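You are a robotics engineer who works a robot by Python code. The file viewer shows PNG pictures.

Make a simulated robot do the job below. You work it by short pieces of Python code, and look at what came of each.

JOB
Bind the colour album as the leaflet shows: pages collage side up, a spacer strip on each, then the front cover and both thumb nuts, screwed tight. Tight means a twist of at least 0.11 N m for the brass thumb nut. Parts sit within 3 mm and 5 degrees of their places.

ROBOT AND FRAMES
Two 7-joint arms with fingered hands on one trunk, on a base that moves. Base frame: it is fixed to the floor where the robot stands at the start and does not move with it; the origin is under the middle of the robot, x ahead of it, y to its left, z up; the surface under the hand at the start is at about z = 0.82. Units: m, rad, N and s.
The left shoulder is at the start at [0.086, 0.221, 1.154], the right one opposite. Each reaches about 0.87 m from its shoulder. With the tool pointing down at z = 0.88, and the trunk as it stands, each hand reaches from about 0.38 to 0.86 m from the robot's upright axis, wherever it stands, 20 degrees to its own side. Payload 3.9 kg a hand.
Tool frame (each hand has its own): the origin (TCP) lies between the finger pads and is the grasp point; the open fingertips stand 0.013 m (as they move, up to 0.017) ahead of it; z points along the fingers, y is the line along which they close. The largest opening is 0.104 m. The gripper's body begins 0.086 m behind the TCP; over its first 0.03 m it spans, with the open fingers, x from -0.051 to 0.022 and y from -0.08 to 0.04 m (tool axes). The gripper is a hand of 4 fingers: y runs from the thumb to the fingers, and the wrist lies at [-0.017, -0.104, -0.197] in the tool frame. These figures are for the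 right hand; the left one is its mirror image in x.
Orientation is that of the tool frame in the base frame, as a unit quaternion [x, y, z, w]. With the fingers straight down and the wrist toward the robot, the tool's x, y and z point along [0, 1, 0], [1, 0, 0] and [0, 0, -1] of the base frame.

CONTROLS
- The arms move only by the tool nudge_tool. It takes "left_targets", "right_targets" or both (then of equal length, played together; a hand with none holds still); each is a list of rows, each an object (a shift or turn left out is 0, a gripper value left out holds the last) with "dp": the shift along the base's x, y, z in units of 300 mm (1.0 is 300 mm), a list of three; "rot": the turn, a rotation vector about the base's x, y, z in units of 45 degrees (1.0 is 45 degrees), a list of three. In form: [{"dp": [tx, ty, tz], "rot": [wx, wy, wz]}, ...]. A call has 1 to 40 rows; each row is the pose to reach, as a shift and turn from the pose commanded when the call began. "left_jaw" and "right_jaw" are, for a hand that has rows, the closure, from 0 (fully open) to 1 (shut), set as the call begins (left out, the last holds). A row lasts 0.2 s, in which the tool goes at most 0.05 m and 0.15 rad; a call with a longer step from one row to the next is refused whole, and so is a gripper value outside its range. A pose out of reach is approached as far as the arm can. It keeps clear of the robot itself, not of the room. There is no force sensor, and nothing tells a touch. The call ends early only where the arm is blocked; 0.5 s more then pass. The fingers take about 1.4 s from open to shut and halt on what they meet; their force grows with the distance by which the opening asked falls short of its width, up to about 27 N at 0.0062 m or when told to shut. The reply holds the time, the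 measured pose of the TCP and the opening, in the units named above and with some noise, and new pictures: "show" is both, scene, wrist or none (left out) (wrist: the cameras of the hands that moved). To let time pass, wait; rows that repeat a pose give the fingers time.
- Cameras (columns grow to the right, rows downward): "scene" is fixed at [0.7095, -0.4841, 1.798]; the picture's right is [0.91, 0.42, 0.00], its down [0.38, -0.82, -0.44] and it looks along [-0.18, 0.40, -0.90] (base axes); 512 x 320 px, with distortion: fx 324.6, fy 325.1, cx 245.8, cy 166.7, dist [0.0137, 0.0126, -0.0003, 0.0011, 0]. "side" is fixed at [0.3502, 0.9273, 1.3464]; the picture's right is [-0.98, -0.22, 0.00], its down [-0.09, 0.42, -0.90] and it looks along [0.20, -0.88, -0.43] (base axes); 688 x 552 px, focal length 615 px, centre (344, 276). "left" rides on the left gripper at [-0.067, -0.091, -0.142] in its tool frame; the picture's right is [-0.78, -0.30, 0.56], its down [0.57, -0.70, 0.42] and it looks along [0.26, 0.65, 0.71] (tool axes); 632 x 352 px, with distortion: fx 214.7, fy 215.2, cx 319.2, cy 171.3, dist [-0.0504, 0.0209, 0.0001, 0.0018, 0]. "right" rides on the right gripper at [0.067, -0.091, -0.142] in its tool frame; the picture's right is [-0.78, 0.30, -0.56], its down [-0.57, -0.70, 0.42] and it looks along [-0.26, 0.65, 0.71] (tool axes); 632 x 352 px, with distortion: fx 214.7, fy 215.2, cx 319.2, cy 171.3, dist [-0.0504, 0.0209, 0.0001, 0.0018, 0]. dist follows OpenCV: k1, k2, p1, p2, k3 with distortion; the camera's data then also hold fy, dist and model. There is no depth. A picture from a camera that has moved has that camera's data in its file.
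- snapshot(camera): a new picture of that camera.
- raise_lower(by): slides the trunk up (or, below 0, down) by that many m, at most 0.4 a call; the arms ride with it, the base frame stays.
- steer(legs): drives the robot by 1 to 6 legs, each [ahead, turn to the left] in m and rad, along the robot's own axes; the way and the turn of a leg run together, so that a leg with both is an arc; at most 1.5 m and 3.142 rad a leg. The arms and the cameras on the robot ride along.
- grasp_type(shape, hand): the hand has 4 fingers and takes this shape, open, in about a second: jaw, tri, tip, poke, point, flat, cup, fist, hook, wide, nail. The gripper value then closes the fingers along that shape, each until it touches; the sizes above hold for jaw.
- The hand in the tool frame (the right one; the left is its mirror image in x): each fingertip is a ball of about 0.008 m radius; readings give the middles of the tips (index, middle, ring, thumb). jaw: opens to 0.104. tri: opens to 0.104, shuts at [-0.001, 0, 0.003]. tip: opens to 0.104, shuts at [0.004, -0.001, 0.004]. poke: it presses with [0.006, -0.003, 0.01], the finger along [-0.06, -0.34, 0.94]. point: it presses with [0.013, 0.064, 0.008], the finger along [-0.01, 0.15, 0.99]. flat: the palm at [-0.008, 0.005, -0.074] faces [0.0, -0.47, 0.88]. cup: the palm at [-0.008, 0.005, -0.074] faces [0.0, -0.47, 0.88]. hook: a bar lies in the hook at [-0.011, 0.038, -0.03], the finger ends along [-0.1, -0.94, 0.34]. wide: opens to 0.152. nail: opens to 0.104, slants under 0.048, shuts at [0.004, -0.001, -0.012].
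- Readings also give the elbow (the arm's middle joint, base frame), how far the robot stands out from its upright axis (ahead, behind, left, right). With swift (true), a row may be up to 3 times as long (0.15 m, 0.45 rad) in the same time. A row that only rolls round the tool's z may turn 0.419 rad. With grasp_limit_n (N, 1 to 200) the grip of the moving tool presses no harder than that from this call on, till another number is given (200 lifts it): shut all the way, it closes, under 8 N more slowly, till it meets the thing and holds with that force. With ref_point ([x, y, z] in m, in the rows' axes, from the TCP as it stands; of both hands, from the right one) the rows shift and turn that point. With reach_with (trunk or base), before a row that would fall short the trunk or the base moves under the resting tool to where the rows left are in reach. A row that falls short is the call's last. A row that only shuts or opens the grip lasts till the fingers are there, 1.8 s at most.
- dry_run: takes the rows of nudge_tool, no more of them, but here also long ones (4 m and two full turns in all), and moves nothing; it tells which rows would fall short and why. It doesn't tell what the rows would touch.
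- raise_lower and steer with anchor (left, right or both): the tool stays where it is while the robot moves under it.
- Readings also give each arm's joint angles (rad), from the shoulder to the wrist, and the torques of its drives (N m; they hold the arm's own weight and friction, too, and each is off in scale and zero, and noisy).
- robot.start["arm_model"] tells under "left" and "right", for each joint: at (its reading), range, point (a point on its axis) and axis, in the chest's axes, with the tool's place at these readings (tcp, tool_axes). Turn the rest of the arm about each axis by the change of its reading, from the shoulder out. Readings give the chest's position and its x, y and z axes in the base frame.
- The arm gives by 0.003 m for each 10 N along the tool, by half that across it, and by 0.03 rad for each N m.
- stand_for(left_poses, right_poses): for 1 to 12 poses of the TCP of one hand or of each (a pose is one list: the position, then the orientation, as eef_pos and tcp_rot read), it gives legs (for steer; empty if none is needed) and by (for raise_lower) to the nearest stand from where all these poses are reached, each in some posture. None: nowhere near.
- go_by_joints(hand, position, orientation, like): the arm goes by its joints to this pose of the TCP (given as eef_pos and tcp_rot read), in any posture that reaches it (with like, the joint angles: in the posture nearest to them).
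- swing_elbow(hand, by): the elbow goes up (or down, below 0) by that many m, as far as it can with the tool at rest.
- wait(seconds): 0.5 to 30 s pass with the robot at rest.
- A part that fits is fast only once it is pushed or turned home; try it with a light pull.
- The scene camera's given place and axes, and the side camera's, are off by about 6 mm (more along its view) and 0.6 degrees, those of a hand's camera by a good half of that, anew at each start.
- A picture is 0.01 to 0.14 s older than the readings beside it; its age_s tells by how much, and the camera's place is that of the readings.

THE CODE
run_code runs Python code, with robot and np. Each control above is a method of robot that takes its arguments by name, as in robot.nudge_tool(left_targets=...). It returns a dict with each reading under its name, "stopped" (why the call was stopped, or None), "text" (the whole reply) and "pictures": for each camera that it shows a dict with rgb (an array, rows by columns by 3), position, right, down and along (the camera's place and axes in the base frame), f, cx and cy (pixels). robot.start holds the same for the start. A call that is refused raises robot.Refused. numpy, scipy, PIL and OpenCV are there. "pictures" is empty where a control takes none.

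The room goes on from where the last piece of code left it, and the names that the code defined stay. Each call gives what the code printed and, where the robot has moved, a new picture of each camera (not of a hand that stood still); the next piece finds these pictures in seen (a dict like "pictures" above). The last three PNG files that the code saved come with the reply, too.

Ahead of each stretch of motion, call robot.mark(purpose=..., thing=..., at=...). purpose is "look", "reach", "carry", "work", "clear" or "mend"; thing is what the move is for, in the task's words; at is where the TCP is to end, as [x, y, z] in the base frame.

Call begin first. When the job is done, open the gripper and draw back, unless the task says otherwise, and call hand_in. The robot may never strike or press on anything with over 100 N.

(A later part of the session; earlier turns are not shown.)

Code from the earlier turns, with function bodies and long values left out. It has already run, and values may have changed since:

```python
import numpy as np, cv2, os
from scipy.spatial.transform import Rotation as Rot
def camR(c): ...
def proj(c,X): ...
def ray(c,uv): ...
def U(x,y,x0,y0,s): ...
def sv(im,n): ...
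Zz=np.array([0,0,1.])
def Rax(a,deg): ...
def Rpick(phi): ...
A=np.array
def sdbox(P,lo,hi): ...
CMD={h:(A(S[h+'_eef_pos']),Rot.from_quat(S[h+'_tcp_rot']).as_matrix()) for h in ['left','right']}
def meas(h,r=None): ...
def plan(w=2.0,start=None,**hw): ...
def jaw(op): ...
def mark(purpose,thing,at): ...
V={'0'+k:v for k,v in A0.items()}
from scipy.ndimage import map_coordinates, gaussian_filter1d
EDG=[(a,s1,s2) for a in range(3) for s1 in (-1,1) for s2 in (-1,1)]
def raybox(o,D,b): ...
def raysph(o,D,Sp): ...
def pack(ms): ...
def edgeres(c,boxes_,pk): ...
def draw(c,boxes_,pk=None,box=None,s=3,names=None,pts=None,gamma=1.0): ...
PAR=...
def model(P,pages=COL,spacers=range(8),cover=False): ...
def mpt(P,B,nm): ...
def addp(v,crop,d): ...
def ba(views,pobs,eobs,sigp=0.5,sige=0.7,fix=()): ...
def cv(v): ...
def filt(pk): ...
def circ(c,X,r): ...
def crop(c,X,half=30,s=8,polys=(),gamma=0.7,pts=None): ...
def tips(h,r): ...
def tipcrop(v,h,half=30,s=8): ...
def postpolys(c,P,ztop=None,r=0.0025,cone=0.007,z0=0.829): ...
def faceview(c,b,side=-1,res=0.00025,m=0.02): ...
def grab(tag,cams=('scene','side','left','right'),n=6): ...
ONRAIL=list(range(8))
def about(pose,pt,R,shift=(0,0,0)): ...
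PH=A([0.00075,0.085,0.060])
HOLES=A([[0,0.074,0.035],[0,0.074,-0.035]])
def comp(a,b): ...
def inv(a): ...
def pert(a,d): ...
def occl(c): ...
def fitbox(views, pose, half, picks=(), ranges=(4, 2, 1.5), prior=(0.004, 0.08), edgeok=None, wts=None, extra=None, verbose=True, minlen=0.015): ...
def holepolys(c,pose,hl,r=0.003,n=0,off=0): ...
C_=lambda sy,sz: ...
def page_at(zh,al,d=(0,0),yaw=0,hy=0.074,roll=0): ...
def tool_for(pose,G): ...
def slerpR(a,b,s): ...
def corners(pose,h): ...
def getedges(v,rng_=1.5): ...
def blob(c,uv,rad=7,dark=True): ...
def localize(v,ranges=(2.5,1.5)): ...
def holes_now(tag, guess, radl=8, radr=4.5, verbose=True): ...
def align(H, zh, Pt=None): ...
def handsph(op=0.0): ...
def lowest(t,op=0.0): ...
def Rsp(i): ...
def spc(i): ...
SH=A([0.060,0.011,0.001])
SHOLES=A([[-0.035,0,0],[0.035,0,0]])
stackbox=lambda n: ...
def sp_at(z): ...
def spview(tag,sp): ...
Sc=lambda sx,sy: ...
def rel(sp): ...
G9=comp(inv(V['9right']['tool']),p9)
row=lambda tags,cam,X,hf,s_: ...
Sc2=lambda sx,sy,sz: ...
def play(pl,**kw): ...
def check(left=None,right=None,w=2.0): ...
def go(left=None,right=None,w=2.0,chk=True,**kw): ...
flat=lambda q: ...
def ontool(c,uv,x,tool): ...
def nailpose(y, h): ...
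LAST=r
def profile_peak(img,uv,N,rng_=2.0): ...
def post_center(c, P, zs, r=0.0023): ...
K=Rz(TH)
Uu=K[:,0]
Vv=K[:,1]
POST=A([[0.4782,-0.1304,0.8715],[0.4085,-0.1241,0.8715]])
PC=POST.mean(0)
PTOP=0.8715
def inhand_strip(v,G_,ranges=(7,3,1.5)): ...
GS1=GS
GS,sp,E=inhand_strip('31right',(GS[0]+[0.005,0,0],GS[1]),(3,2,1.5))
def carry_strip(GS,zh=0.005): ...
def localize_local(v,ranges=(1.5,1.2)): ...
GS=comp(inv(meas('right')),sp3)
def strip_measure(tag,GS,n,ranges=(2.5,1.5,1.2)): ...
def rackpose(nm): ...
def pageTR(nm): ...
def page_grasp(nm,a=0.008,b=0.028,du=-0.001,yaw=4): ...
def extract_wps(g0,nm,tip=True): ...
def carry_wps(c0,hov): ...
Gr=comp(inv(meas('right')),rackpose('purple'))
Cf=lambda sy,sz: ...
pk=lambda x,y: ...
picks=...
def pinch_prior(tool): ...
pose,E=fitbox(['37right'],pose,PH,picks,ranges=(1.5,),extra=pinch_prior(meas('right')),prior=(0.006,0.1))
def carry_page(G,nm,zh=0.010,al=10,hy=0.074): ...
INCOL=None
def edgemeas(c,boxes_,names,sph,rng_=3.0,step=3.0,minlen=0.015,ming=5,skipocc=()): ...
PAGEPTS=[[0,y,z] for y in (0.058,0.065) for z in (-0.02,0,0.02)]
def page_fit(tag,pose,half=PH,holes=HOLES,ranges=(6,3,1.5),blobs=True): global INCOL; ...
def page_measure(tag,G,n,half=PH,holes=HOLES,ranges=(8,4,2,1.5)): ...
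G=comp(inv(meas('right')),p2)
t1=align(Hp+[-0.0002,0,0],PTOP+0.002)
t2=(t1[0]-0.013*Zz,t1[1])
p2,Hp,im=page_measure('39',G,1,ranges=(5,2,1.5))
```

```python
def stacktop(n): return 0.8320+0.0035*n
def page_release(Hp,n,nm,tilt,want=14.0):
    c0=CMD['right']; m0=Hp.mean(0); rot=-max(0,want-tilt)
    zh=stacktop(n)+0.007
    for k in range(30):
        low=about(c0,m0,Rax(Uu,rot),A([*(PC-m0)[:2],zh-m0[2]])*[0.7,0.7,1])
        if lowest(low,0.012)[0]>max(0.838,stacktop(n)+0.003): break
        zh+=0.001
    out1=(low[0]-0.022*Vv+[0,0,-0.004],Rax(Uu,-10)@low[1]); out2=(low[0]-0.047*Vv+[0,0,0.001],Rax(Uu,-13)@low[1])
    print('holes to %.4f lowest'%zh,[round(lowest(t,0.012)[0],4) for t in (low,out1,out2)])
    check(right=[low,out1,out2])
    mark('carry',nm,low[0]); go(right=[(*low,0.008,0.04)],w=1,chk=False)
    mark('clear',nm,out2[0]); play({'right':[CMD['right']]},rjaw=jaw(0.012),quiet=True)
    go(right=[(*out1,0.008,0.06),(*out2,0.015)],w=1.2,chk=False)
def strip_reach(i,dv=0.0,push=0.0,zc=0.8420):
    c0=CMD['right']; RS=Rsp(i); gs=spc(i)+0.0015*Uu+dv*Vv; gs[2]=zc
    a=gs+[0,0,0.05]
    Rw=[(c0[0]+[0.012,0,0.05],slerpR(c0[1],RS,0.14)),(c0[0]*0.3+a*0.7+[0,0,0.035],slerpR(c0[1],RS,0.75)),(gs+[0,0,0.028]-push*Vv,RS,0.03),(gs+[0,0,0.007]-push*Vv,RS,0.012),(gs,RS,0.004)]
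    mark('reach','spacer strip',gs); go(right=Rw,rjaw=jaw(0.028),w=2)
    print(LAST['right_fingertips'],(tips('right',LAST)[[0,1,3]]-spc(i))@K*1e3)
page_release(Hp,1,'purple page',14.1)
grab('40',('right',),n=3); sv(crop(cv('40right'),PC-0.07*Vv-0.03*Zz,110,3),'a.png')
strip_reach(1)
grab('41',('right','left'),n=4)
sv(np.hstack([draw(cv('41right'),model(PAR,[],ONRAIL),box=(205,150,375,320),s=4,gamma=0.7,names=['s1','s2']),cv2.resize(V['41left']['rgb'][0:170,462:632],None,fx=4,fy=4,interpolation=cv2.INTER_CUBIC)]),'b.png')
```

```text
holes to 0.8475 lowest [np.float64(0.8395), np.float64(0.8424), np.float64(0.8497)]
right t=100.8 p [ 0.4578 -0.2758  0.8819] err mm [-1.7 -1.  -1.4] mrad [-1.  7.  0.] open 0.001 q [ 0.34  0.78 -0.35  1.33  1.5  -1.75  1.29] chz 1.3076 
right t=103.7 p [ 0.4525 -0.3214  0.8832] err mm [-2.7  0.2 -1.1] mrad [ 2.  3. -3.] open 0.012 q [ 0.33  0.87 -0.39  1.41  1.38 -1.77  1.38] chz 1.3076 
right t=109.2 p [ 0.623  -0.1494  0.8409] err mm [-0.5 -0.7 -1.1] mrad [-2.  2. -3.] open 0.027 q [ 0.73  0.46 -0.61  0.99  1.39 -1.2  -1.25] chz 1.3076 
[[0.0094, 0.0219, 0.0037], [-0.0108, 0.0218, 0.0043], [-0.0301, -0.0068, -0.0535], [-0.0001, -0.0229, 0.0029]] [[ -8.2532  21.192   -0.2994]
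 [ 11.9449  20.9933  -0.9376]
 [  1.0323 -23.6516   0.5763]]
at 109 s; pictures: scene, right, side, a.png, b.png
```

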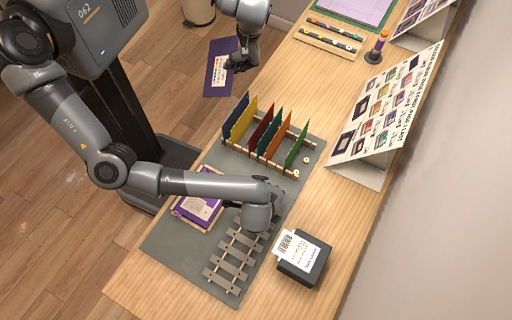

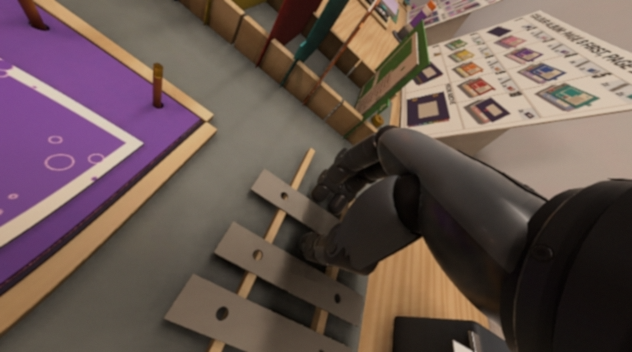

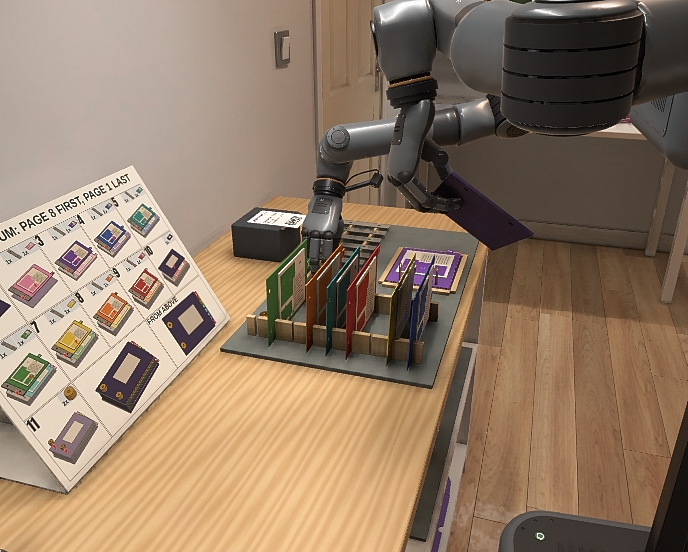

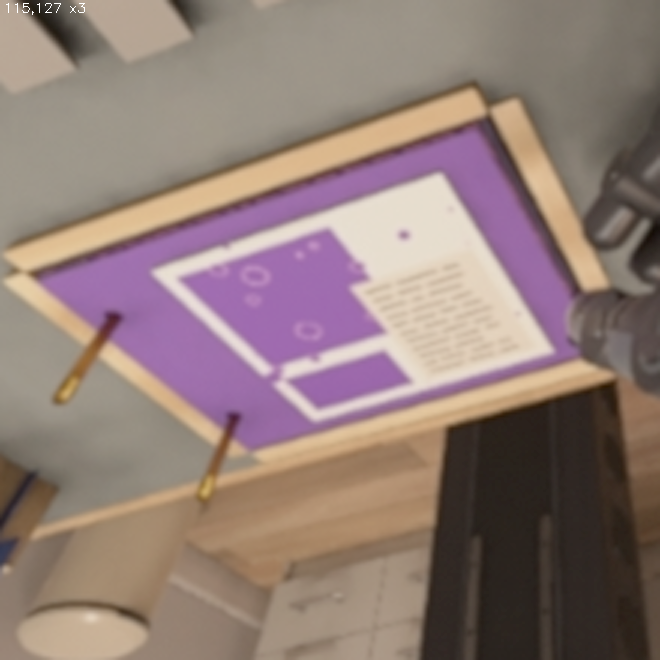

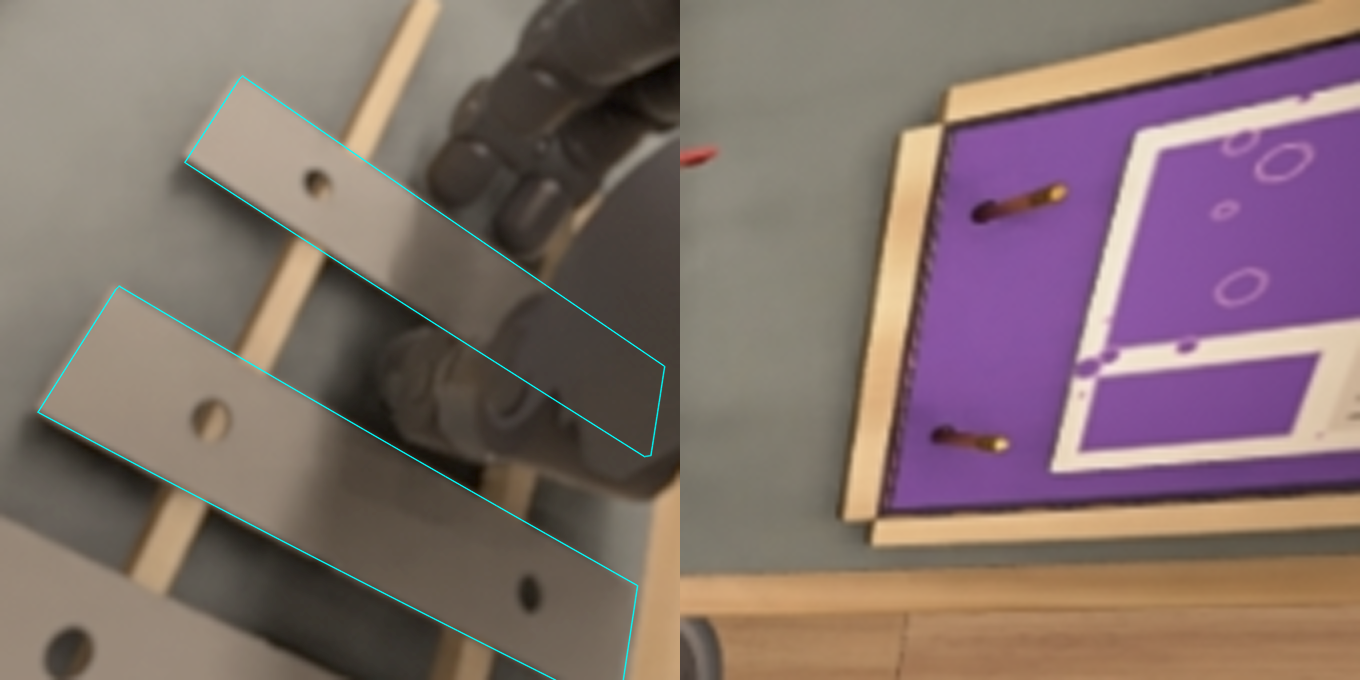

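```python
mark('carry','spacer strip 2',list(CMD['right'][0]+0.012*Zz))
r=play({'right':[CMD['right']]*2},rjaw=1.0,grasp_limit_n=4)
print({k:LAST[k] for k in LAST if 'open' in k or 'jaw' in k or 'grip' in k})
ONRAIL.remove(1)
go(right=[(CMD['right'][0]+0.012*Zz,CMD['right'][1],0.008)])
print(meas('right')[0], {k:LAST[k] for k in LAST if 'open' in k or 'jaw' in k or 'grip' in k})
grab('42',['right'],3)
import inspect
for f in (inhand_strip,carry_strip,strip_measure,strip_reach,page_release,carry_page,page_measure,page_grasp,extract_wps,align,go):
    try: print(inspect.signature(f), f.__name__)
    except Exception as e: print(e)
print(GS1, GS)
```

```text
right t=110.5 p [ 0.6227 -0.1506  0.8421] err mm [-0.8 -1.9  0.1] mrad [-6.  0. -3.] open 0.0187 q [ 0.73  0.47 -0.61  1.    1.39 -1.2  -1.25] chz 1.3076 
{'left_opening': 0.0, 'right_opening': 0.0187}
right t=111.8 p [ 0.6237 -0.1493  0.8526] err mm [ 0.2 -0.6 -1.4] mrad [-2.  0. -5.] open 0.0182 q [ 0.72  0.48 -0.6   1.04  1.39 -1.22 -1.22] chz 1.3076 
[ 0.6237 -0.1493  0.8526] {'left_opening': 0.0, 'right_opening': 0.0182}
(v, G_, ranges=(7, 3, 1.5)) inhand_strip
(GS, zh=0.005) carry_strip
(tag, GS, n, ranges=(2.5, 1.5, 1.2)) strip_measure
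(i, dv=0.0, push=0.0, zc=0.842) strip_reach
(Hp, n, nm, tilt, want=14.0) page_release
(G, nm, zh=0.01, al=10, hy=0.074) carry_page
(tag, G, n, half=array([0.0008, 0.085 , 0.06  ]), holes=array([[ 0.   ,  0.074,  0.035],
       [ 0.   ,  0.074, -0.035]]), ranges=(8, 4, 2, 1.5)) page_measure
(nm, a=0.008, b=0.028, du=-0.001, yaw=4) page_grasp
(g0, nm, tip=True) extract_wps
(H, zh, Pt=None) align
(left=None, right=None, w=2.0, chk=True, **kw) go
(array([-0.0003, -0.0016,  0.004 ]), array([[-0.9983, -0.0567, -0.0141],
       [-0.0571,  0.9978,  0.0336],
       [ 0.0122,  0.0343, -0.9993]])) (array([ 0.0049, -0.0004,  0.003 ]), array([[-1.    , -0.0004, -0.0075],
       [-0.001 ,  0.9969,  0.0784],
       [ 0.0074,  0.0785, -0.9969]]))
at 112 s; pictures: scene, right, side
```

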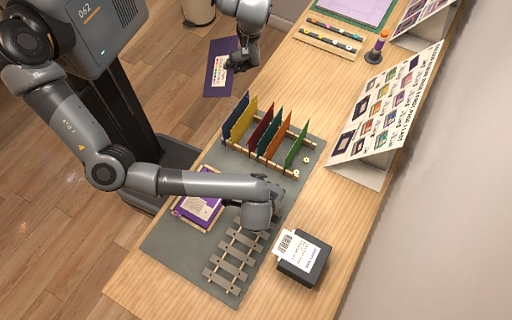

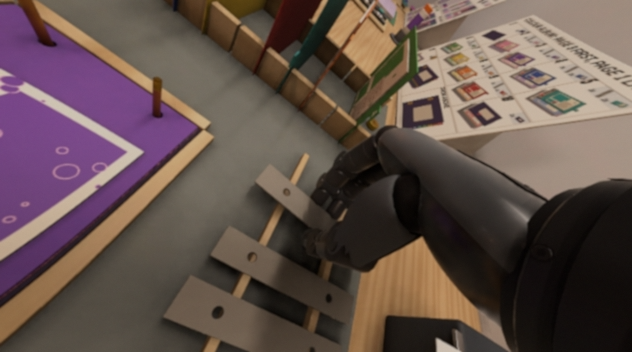

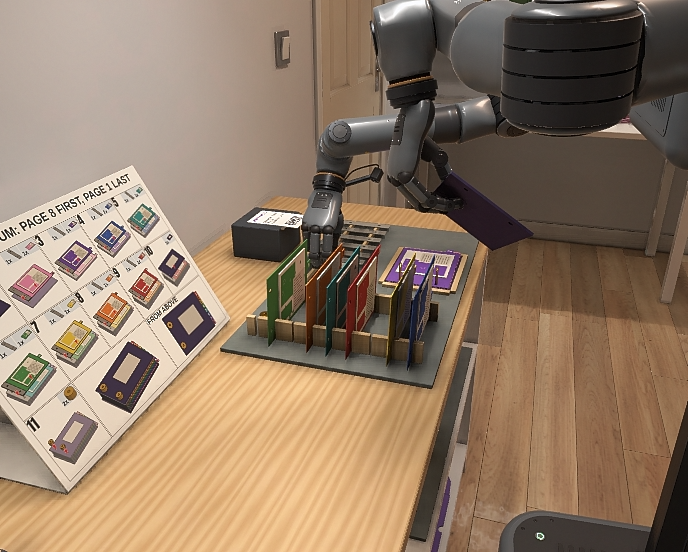

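```python
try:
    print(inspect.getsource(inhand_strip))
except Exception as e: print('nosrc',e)
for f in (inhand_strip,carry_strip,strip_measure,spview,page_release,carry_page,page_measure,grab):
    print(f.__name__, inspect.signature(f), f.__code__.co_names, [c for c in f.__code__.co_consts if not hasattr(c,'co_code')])
prior=(np.array([0.001,-0.001,0.004]),GS1[1])
GS,sp,E=inhand_strip(V['42right'],prior)
print(GS,sp)
```

```text
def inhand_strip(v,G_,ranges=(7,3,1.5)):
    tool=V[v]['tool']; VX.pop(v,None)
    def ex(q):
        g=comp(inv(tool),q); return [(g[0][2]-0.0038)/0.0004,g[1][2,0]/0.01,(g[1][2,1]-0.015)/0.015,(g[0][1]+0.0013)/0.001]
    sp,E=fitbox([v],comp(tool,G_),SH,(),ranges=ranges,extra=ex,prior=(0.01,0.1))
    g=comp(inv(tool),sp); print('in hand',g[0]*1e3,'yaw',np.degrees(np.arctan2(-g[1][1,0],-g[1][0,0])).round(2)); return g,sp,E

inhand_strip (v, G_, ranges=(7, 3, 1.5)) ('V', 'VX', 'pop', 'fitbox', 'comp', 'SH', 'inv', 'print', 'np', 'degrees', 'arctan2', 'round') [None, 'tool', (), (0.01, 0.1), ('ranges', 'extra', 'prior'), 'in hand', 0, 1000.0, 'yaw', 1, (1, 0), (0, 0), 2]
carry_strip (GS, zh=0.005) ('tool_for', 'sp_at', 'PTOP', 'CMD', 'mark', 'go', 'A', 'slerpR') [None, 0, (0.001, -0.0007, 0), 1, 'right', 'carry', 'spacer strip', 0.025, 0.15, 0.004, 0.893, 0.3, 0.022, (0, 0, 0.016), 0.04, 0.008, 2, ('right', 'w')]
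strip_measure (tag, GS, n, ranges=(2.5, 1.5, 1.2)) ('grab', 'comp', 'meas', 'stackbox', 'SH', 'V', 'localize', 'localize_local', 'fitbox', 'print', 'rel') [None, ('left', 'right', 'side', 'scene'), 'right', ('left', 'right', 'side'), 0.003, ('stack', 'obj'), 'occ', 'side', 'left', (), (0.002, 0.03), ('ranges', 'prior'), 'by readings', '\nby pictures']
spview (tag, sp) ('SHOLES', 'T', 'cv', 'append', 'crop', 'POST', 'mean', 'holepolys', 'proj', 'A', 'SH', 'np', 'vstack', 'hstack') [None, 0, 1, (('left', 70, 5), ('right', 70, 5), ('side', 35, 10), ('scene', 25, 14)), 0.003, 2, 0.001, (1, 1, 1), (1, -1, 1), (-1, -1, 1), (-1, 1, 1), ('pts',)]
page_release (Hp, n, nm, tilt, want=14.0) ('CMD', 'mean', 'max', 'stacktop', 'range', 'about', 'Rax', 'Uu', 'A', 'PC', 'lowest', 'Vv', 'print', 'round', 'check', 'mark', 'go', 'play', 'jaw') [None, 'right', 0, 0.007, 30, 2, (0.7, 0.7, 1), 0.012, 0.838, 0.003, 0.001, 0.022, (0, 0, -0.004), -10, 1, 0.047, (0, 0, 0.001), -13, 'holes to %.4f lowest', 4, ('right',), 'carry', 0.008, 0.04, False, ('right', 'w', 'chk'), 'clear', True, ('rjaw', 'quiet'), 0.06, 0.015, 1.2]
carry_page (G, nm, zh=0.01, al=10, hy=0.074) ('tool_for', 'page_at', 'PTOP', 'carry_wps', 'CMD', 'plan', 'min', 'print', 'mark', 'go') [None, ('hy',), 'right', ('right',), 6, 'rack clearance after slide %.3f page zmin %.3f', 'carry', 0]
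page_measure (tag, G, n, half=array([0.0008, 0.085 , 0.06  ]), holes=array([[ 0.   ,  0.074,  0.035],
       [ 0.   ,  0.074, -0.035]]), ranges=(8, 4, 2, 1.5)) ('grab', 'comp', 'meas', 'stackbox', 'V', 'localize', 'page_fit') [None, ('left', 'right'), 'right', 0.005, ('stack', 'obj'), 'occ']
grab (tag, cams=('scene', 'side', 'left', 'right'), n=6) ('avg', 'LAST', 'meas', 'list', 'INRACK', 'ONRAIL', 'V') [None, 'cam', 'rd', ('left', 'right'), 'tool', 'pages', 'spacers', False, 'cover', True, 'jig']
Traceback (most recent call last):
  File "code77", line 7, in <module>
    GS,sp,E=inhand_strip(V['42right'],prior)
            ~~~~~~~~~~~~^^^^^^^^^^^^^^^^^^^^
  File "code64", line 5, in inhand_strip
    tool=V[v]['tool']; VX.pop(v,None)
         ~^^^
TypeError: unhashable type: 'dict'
at 112 s; pictures: none, as the robot has not moved
```

```python
GS,sp,E=inhand_strip('42right',prior)
print(GS,sp)
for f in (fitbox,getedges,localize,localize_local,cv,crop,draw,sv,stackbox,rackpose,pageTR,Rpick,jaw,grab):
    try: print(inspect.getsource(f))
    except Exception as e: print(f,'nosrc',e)
```

```text
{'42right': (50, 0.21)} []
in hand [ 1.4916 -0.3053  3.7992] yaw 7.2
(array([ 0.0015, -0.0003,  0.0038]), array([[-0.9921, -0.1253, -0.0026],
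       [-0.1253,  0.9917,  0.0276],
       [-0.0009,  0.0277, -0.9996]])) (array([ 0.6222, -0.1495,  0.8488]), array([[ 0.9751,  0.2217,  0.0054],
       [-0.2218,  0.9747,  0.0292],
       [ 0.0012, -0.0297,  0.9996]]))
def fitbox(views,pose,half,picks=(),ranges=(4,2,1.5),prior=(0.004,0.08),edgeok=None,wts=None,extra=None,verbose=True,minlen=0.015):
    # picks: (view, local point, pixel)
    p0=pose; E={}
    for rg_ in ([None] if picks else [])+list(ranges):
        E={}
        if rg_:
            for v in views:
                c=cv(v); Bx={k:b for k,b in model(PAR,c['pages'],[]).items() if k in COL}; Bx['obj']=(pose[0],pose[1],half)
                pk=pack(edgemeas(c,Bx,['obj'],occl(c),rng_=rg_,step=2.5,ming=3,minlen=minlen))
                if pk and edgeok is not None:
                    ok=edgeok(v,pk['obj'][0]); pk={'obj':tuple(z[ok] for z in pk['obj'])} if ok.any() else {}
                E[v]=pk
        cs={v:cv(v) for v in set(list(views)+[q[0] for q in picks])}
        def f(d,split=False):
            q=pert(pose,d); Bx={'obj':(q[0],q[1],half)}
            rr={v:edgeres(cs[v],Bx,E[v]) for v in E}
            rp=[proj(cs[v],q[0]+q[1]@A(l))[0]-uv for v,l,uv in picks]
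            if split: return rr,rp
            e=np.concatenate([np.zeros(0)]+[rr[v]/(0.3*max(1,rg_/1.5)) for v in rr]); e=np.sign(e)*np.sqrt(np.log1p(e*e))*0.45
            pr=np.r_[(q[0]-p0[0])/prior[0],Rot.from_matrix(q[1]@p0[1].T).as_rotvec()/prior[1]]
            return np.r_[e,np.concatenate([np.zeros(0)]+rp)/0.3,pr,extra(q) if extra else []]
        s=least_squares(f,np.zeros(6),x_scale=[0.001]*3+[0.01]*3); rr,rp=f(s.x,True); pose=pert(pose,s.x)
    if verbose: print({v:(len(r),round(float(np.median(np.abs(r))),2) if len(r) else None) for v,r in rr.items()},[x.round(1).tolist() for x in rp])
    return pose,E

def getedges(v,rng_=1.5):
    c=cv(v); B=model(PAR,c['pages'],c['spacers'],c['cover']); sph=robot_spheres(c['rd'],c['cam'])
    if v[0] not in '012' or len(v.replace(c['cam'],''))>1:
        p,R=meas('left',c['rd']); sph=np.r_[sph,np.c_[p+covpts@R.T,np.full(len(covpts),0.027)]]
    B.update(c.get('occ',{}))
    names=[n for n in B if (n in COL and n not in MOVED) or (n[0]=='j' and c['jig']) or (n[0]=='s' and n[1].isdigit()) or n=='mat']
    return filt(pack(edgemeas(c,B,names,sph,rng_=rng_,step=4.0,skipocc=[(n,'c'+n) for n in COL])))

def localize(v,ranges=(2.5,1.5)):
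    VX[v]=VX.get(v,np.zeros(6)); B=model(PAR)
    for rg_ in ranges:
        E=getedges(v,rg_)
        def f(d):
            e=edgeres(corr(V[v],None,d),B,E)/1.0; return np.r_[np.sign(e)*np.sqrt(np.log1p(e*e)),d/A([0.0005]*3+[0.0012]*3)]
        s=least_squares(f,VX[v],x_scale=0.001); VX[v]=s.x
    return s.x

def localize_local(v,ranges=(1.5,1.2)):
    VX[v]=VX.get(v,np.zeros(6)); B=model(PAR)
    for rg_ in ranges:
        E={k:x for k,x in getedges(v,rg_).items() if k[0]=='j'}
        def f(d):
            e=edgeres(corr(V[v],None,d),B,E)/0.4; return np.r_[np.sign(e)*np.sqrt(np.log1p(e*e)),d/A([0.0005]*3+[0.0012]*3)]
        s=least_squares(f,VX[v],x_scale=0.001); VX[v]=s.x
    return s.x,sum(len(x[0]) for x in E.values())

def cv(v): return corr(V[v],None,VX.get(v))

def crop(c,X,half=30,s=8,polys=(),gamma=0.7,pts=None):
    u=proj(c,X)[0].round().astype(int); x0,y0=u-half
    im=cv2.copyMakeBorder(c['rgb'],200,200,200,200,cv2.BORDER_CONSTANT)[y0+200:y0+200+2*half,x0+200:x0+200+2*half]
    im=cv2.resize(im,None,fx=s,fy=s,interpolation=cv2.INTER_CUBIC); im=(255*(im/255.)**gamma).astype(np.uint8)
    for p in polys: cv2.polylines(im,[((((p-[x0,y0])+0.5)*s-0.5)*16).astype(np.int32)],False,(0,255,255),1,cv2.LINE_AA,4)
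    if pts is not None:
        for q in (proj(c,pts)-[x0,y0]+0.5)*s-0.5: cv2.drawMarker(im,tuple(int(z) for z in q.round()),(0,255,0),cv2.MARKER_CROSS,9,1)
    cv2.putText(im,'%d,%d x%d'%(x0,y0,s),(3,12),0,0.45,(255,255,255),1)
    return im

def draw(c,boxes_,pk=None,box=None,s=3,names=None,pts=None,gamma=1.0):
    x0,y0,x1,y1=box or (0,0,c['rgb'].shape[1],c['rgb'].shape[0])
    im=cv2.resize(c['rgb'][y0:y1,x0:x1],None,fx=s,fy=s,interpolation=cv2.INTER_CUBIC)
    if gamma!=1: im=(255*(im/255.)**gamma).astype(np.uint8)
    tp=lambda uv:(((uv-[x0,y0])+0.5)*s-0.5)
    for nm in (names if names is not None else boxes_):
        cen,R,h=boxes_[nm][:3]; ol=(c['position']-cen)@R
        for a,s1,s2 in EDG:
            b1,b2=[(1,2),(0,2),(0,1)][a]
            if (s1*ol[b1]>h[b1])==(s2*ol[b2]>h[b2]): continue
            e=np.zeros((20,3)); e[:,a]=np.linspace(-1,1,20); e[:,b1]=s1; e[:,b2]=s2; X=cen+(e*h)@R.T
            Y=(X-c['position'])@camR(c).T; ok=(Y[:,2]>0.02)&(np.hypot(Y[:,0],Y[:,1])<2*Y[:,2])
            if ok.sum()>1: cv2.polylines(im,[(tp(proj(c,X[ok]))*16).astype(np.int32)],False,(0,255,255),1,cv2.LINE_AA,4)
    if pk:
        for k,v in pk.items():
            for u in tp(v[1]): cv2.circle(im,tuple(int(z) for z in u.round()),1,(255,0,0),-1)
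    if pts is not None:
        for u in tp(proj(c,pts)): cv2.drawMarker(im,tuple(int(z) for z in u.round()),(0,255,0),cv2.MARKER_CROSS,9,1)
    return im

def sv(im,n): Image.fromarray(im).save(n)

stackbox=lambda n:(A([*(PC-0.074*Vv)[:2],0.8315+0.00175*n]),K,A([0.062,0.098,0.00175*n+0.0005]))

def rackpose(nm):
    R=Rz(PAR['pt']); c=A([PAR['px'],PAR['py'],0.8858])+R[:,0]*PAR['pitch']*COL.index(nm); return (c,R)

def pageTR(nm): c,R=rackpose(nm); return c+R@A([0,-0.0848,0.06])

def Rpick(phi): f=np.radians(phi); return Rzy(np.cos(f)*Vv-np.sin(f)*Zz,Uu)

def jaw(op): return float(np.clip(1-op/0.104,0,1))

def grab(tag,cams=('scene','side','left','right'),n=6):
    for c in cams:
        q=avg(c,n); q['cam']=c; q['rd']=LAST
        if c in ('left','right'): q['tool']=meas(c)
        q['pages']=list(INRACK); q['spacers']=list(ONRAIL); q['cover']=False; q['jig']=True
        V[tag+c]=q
at 112 s; pictures: none, as the robot has not moved
```

```python
c=cv('42right'); Hs=sp[0]+SHOLES@sp[1].T
sv(draw(c,{'obj':(*sp,SH)},E['42right'],box=(230,140,400,300),s=6,pts=Hs,gamma=0.7),'a.png')
print(tips('right',LAST), LAST['right_fingertips'], PAR.keys())
print(Rsp(1), [PAR[k] for k in PAR if k.startswith('s')])
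```

```text
[[ 0.6176 -0.132   0.8481]
 [ 0.6353 -0.1351  0.8493]
 [ 0.6538 -0.1563  0.9138]
 [ 0.6216 -0.1678  0.85  ]] [[0.0078, 0.0166, 0.0045], [-0.0102, 0.0153, 0.0033], [-0.0306, -0.0041, -0.0612], [0.0003, -0.0186, 0.0026]] dict_keys(['zm', 'mx', 'my', 'mt', 'mw', 'ml', 'jx', 'jy', 'jt', 'jw', 'jl', 'rw', 'rh', 'px', 'py', 'pt', 'pitch', 'pw', 'ph', 'pth', 'sz', 'sl', 'sw', 'st', 'sx0', 'sy0', 'sa0', 'sx1', 'sy1', 'sa1', 'sx2', 'sy2', 'sa2', 'sx3', 'sy3', 'sa3', 'sx4', 'sy4', 'sa4', 'sx5', 'sy5', 'sa5', 'sx6', 'sy6', 'sa6', 'sx7', 'sy7', 'sa7'])
[[-0.9957  0.0925 -0.    ]
 [ 0.0925  0.9957 -0.    ]
 [ 0.      0.     -1.    ]] [np.float64(0.8384714215988405), np.float64(0.12003940114317345), np.float64(0.021980131423175994), 0.002, np.float64(0.6269130332184017), np.float64(-0.10224378290260355), np.float64(-0.09186558745383487), np.float64(0.6220240393657207), np.float64(-0.1485622772547225), np.float64(-0.09261555621671098), np.float64(0.6193524031273845), np.float64(-0.19715697178443933), np.float64(-0.09248219579927891), np.float64(0.613023180912976), np.float64(-0.23251995886957272), np.float64(-0.09097798436927856), np.float64(0.6095277456419519), np.float64(-0.2753584559281953), np.float64(-0.09233819360003871), np.float64(0.6050884930177516), np.float64(-0.3208858327295223), np.float64(-0.09338374768982732), np.float64(0.6006060695557276), np.float64(-0.3664140688100797), np.float64(-0.09223286230413266), np.float64(0.5984128866185286), np.float64(-0.40868545505057), np.float64(-0.09053547592010713)]
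at 112 s; pictures: a.png
```

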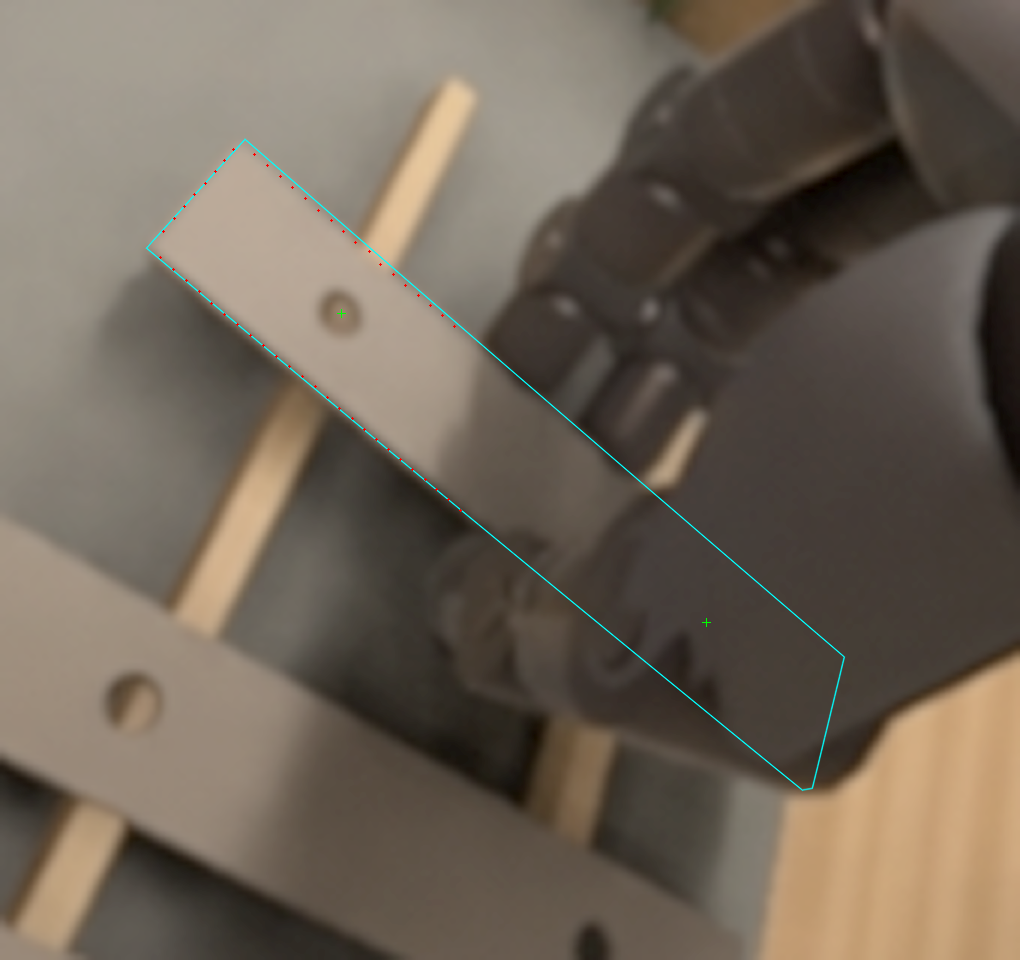

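```python
carry_strip(GS)
sp2,E=strip_measure('43',GS,1)
sv(spview('43',sp2),'a.png')
```

```text
right t=114.3 p [ 0.4445 -0.1287  0.8784] err mm [-1.3 -1.  -1.9] mrad [ 0.  2. -4.] open 0.0181 q [ 0.24  0.79 -0.58  1.94  1.32 -1.2  -0.95] chz 1.3079 
{'43left': (38, 0.12), '43right': (50, 0.29), '43side': (26, 0.36)} []
by readings ([[-0.17, -1.91, 3.02], [-0.19, -1.52, 3.17]], array([ 0. ,  0.1, -0.3])) 
by pictures ([[-0.03, -1.37, 3.19], [-0.02, -1.84, 4.81]], array([-2.4,  1.3,  0.5]))
at 114 s; pictures: scene, right, side, a.png
```

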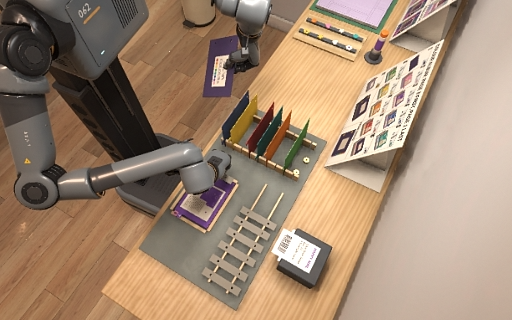

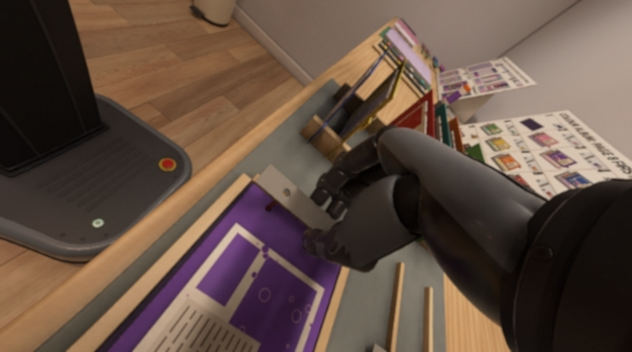

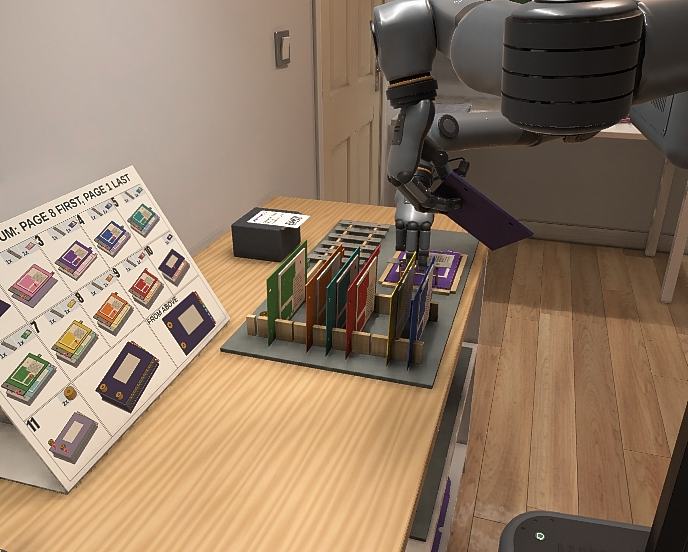

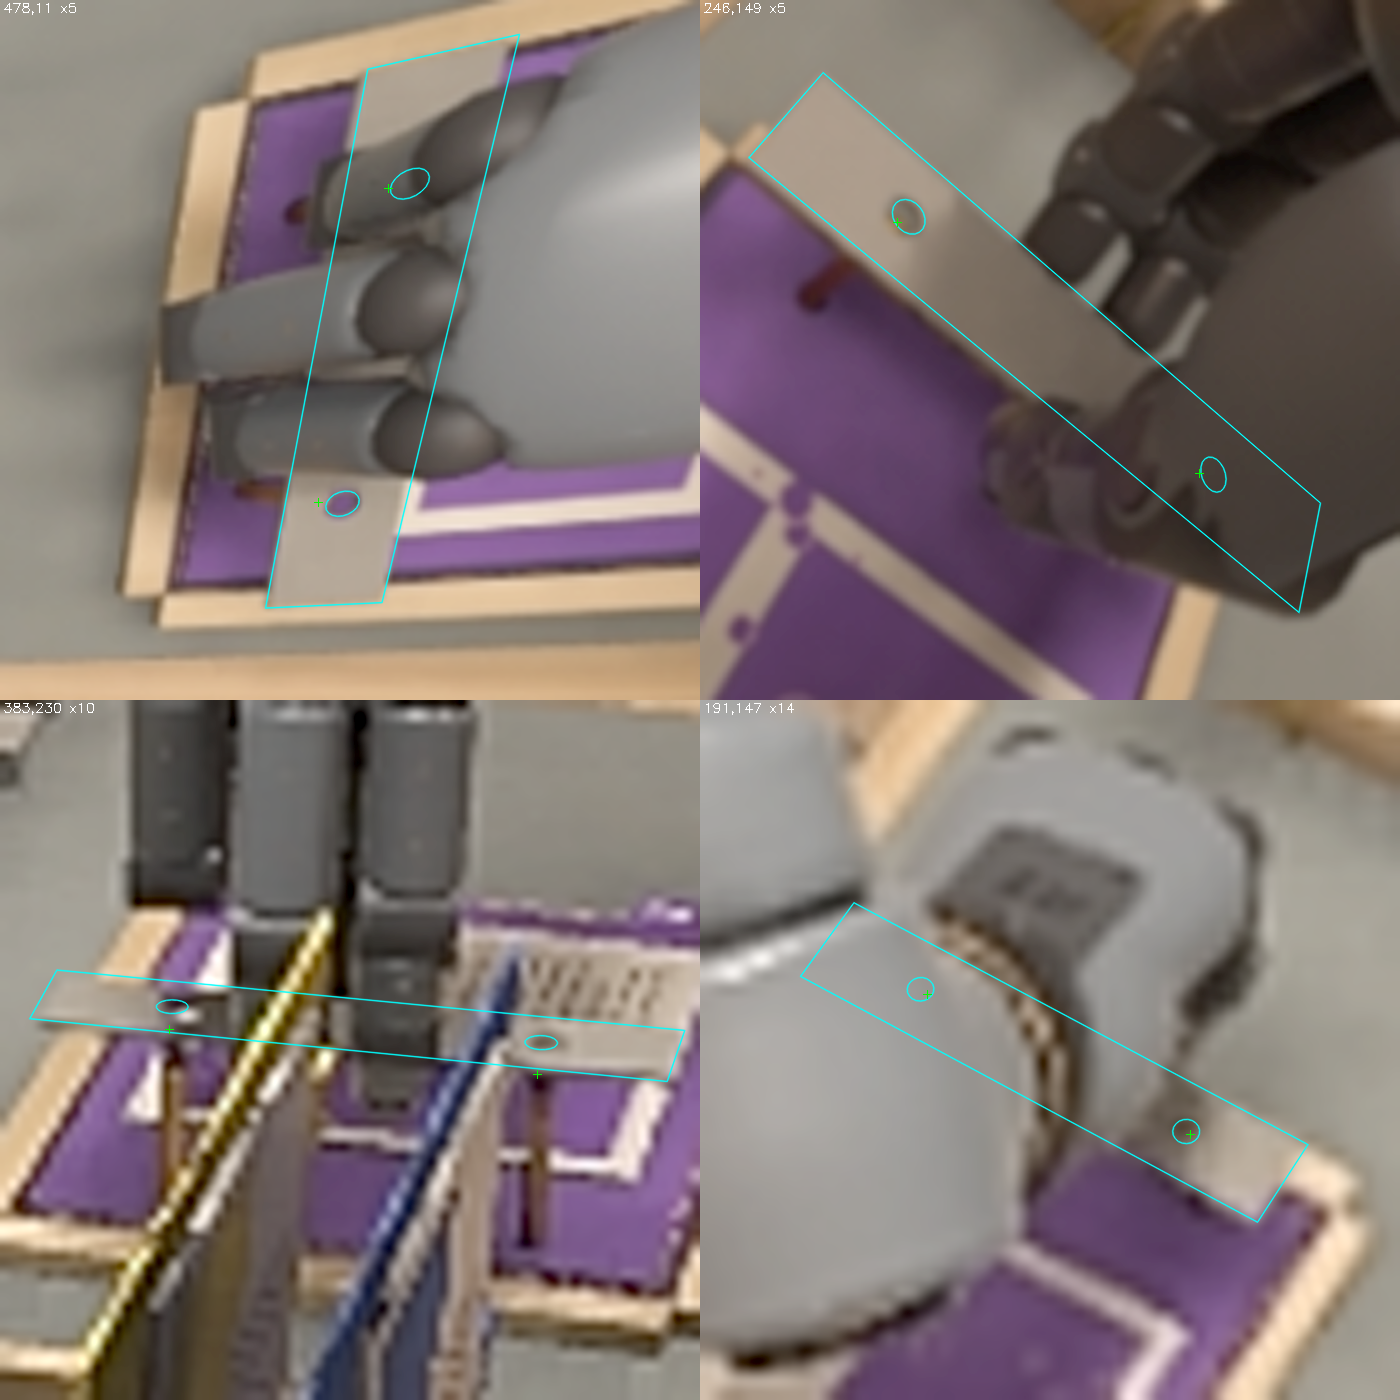

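```python
sp3,E=fitbox(['43left','43right','43side'],sp2,SH,(),ranges=(4,3,2,1.2),prior=(0.002,0.05))
print(rel(sp3))
im1=draw(cv('43left'),{'obj':(*sp3,SH)},E['43left'],box=(515,10,605,140),s=8,pts=POST,gamma=0.7)
im2=draw(cv('43side'),{'obj':(*sp3,SH)},E['43side'],box=(380,245,460,290),s=12,pts=POST,gamma=0.7)
sv(im1,'a.png'); sv(im2,'b.png')
```

```text
{'43left': (38, 0.18), '43right': (49, 0.09), '43side': (26, 0.39)} []
([[-0.02, -1.55, 2.86], [-0.01, -1.8, 4.64]], array([-4. ,  1.5,  0.3]))
at 114 s; pictures: a.png, b.png
```

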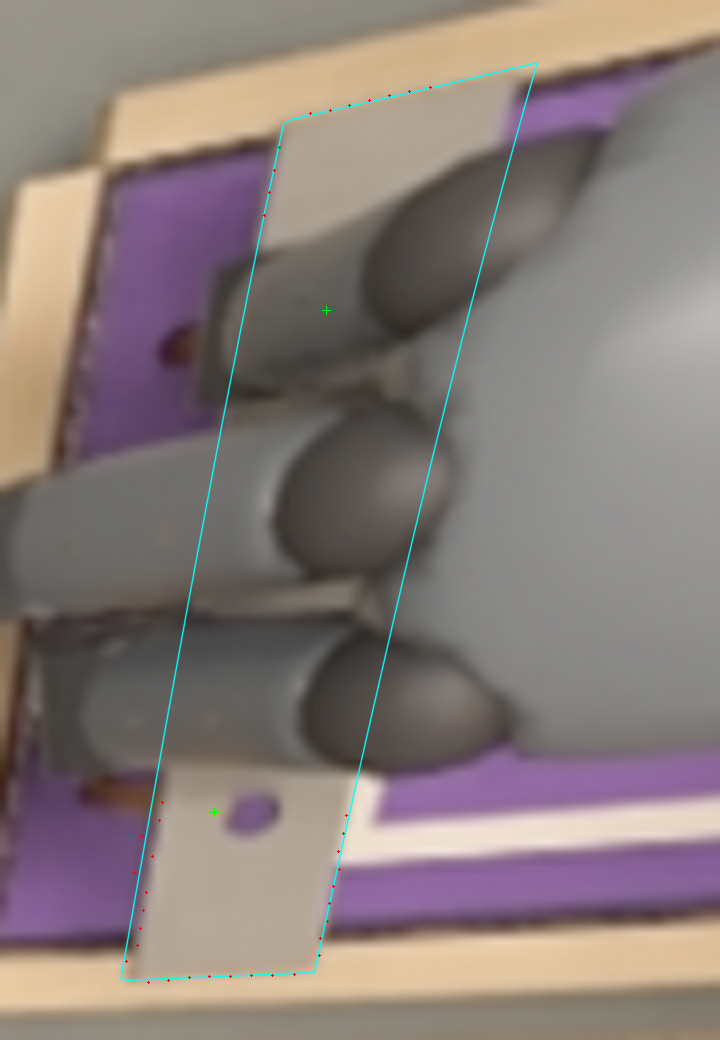

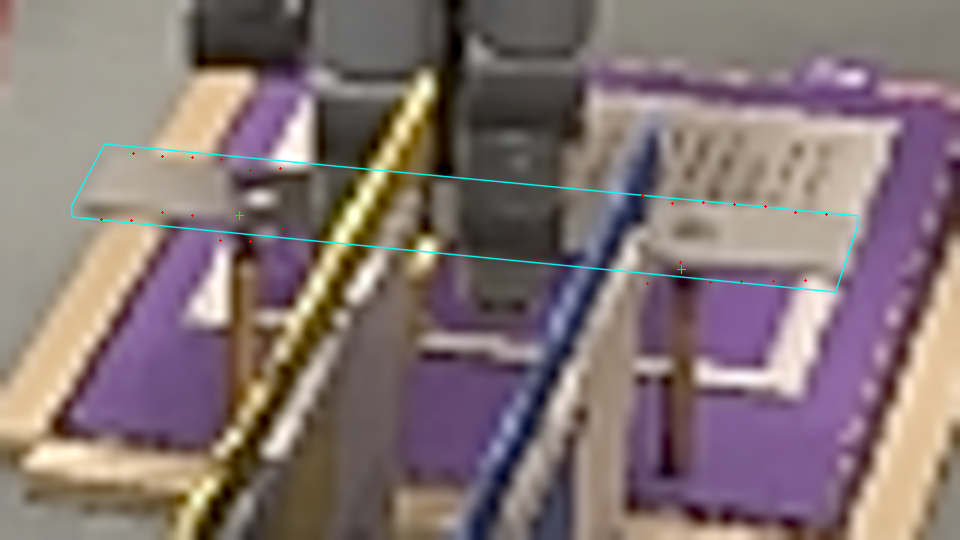

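```python
print(SHOLES, SH)
_occl0=occl
NOOCC=[]
def occl(c):
    return None if c['cam'] in NOOCC else _occl0(c)
def sp_ok(v,L):
    x=L[:,0]*SH[0]
    if v.endswith('left'): return (x<-0.033)|(x>0.050)
    return np.ones(len(L),bool)
def strip_fit(tag,sp,ranges=(3,2,1.2),picks=(),prior=(0.002,0.03)):
    NOOCC[:]=['left']
    try: sp3,E=fitbox([tag+'left',tag+'right',tag+'side'],sp,SH,picks,ranges=ranges,prior=prior,edgeok=sp_ok)
    finally: NOOCC[:]=[]
    print(rel(sp3)); return sp3,E
def spview2(tag,sp3,E):
    H=sp3[0]+(SHOLES+[0,0,0.001])@sp3[1].T
    im1=draw(cv(tag+'left'),{'obj':(*sp3,SH)},E[tag+'left'],box=(515,10,605,140),s=7,pts=np.r_[POST,H],gamma=0.7)
    im2=draw(cv(tag+'side'),{'obj':(*sp3,SH)},E[tag+'side'],box=(380,250,460,290),s=10,pts=np.r_[POST,H],gamma=0.7)
    im3=draw(cv(tag+'right'),{'obj':(*sp3,SH)},E[tag+'right'],box=(240,150,340,213),s=8,pts=np.r_[POST,H],gamma=0.7)
    r=np.zeros((910,800,3),np.uint8); r[:400]=im2; r[400:904]=im3
    return np.hstack([im1,r])
sp3,E=strip_fit('43',comp(meas('right'),GS))
sv(spview2('43',sp3,E),'a.png')
```

```text
[[-0.035  0.     0.   ]
 [ 0.035  0.     0.   ]] [0.06  0.011 0.001]
{'43left': (44, 0.17), '43right': (50, 0.24), '43side': (25, 0.29)} []
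([[-0.03, -1.33, 2.97], [-0.01, -1.76, 4.96]], array([-1.4,  1.6,  0.4]))
at 114 s; pictures: a.png
```

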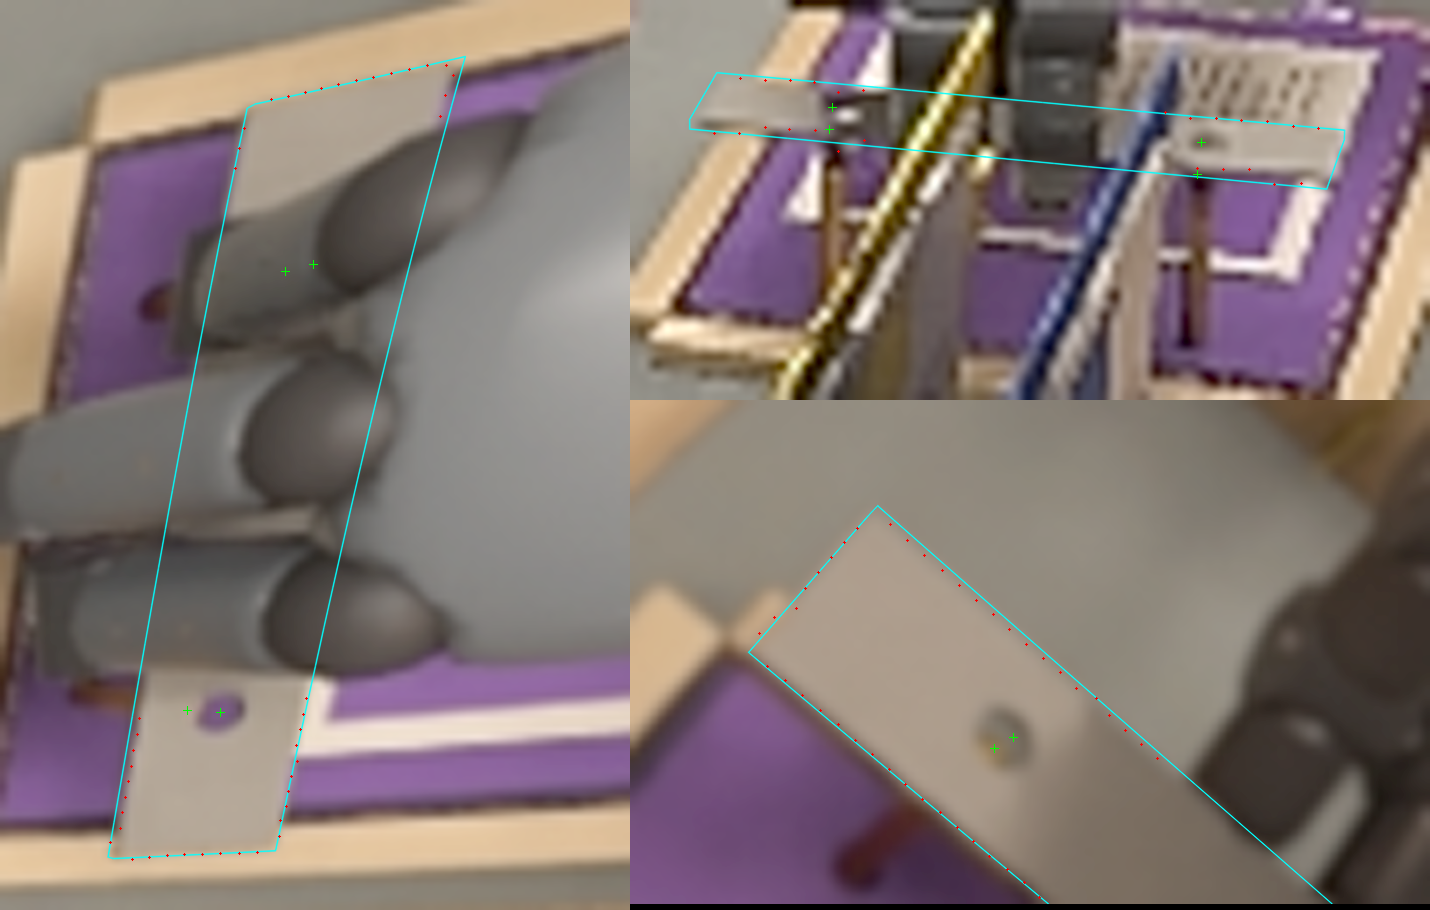

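```python
def strip_measure(tag,GS,n,ranges=(2.5,1.5,1.2)):
    grab(tag,('left','right','side','scene'))
    sp=comp(meas('right'),GS)
    for c in ('left','right','side'):
        V[tag+c]['occ']={'stack':stackbox(n),'obj':(*sp,SH+0.003)}
        if c!='side': localize(tag+c)
        else: localize_local(tag+c)
    print('by readings',rel(sp)); return strip_fit(tag,sp,ranges)
SHo=lambda sp: sp[0]+SHOLES[::-1]@sp[1].T
GS=comp(inv(meas('right')),sp3)
t1=align(SHo(sp3),PTOP+0.002)
mark('carry','spacer strip 2',t1[0])
go(right=[(*t1,0.006)],w=1)
sp2,E=strip_measure('44',GS,1)
sv(spview2('44',sp2,E),'a.png')
```

```text
right t=115.2 p [ 0.444  -0.1253  0.8776] err mm [-1.9  0.9 -0.8] mrad [-2. -3. -7.] open 0.0181 q [ 0.22  0.79 -0.59  1.96  1.28 -1.18 -0.94] chz 1.3079 
by readings ([[-0.72, 1.71, 3.33], [-0.73, 1.88, 2.92]], array([-1.5, -0.3, -0.1]))
{'44left': (43, 0.21), '44right': (47, 0.11), '44side': (26, 0.33)} []
([[0.37, -0.15, 1.88], [0.36, -0.13, 1.96]], array([-3.3,  0.1,  0. ]))
at 115 s; pictures: scene, side, a.png
```

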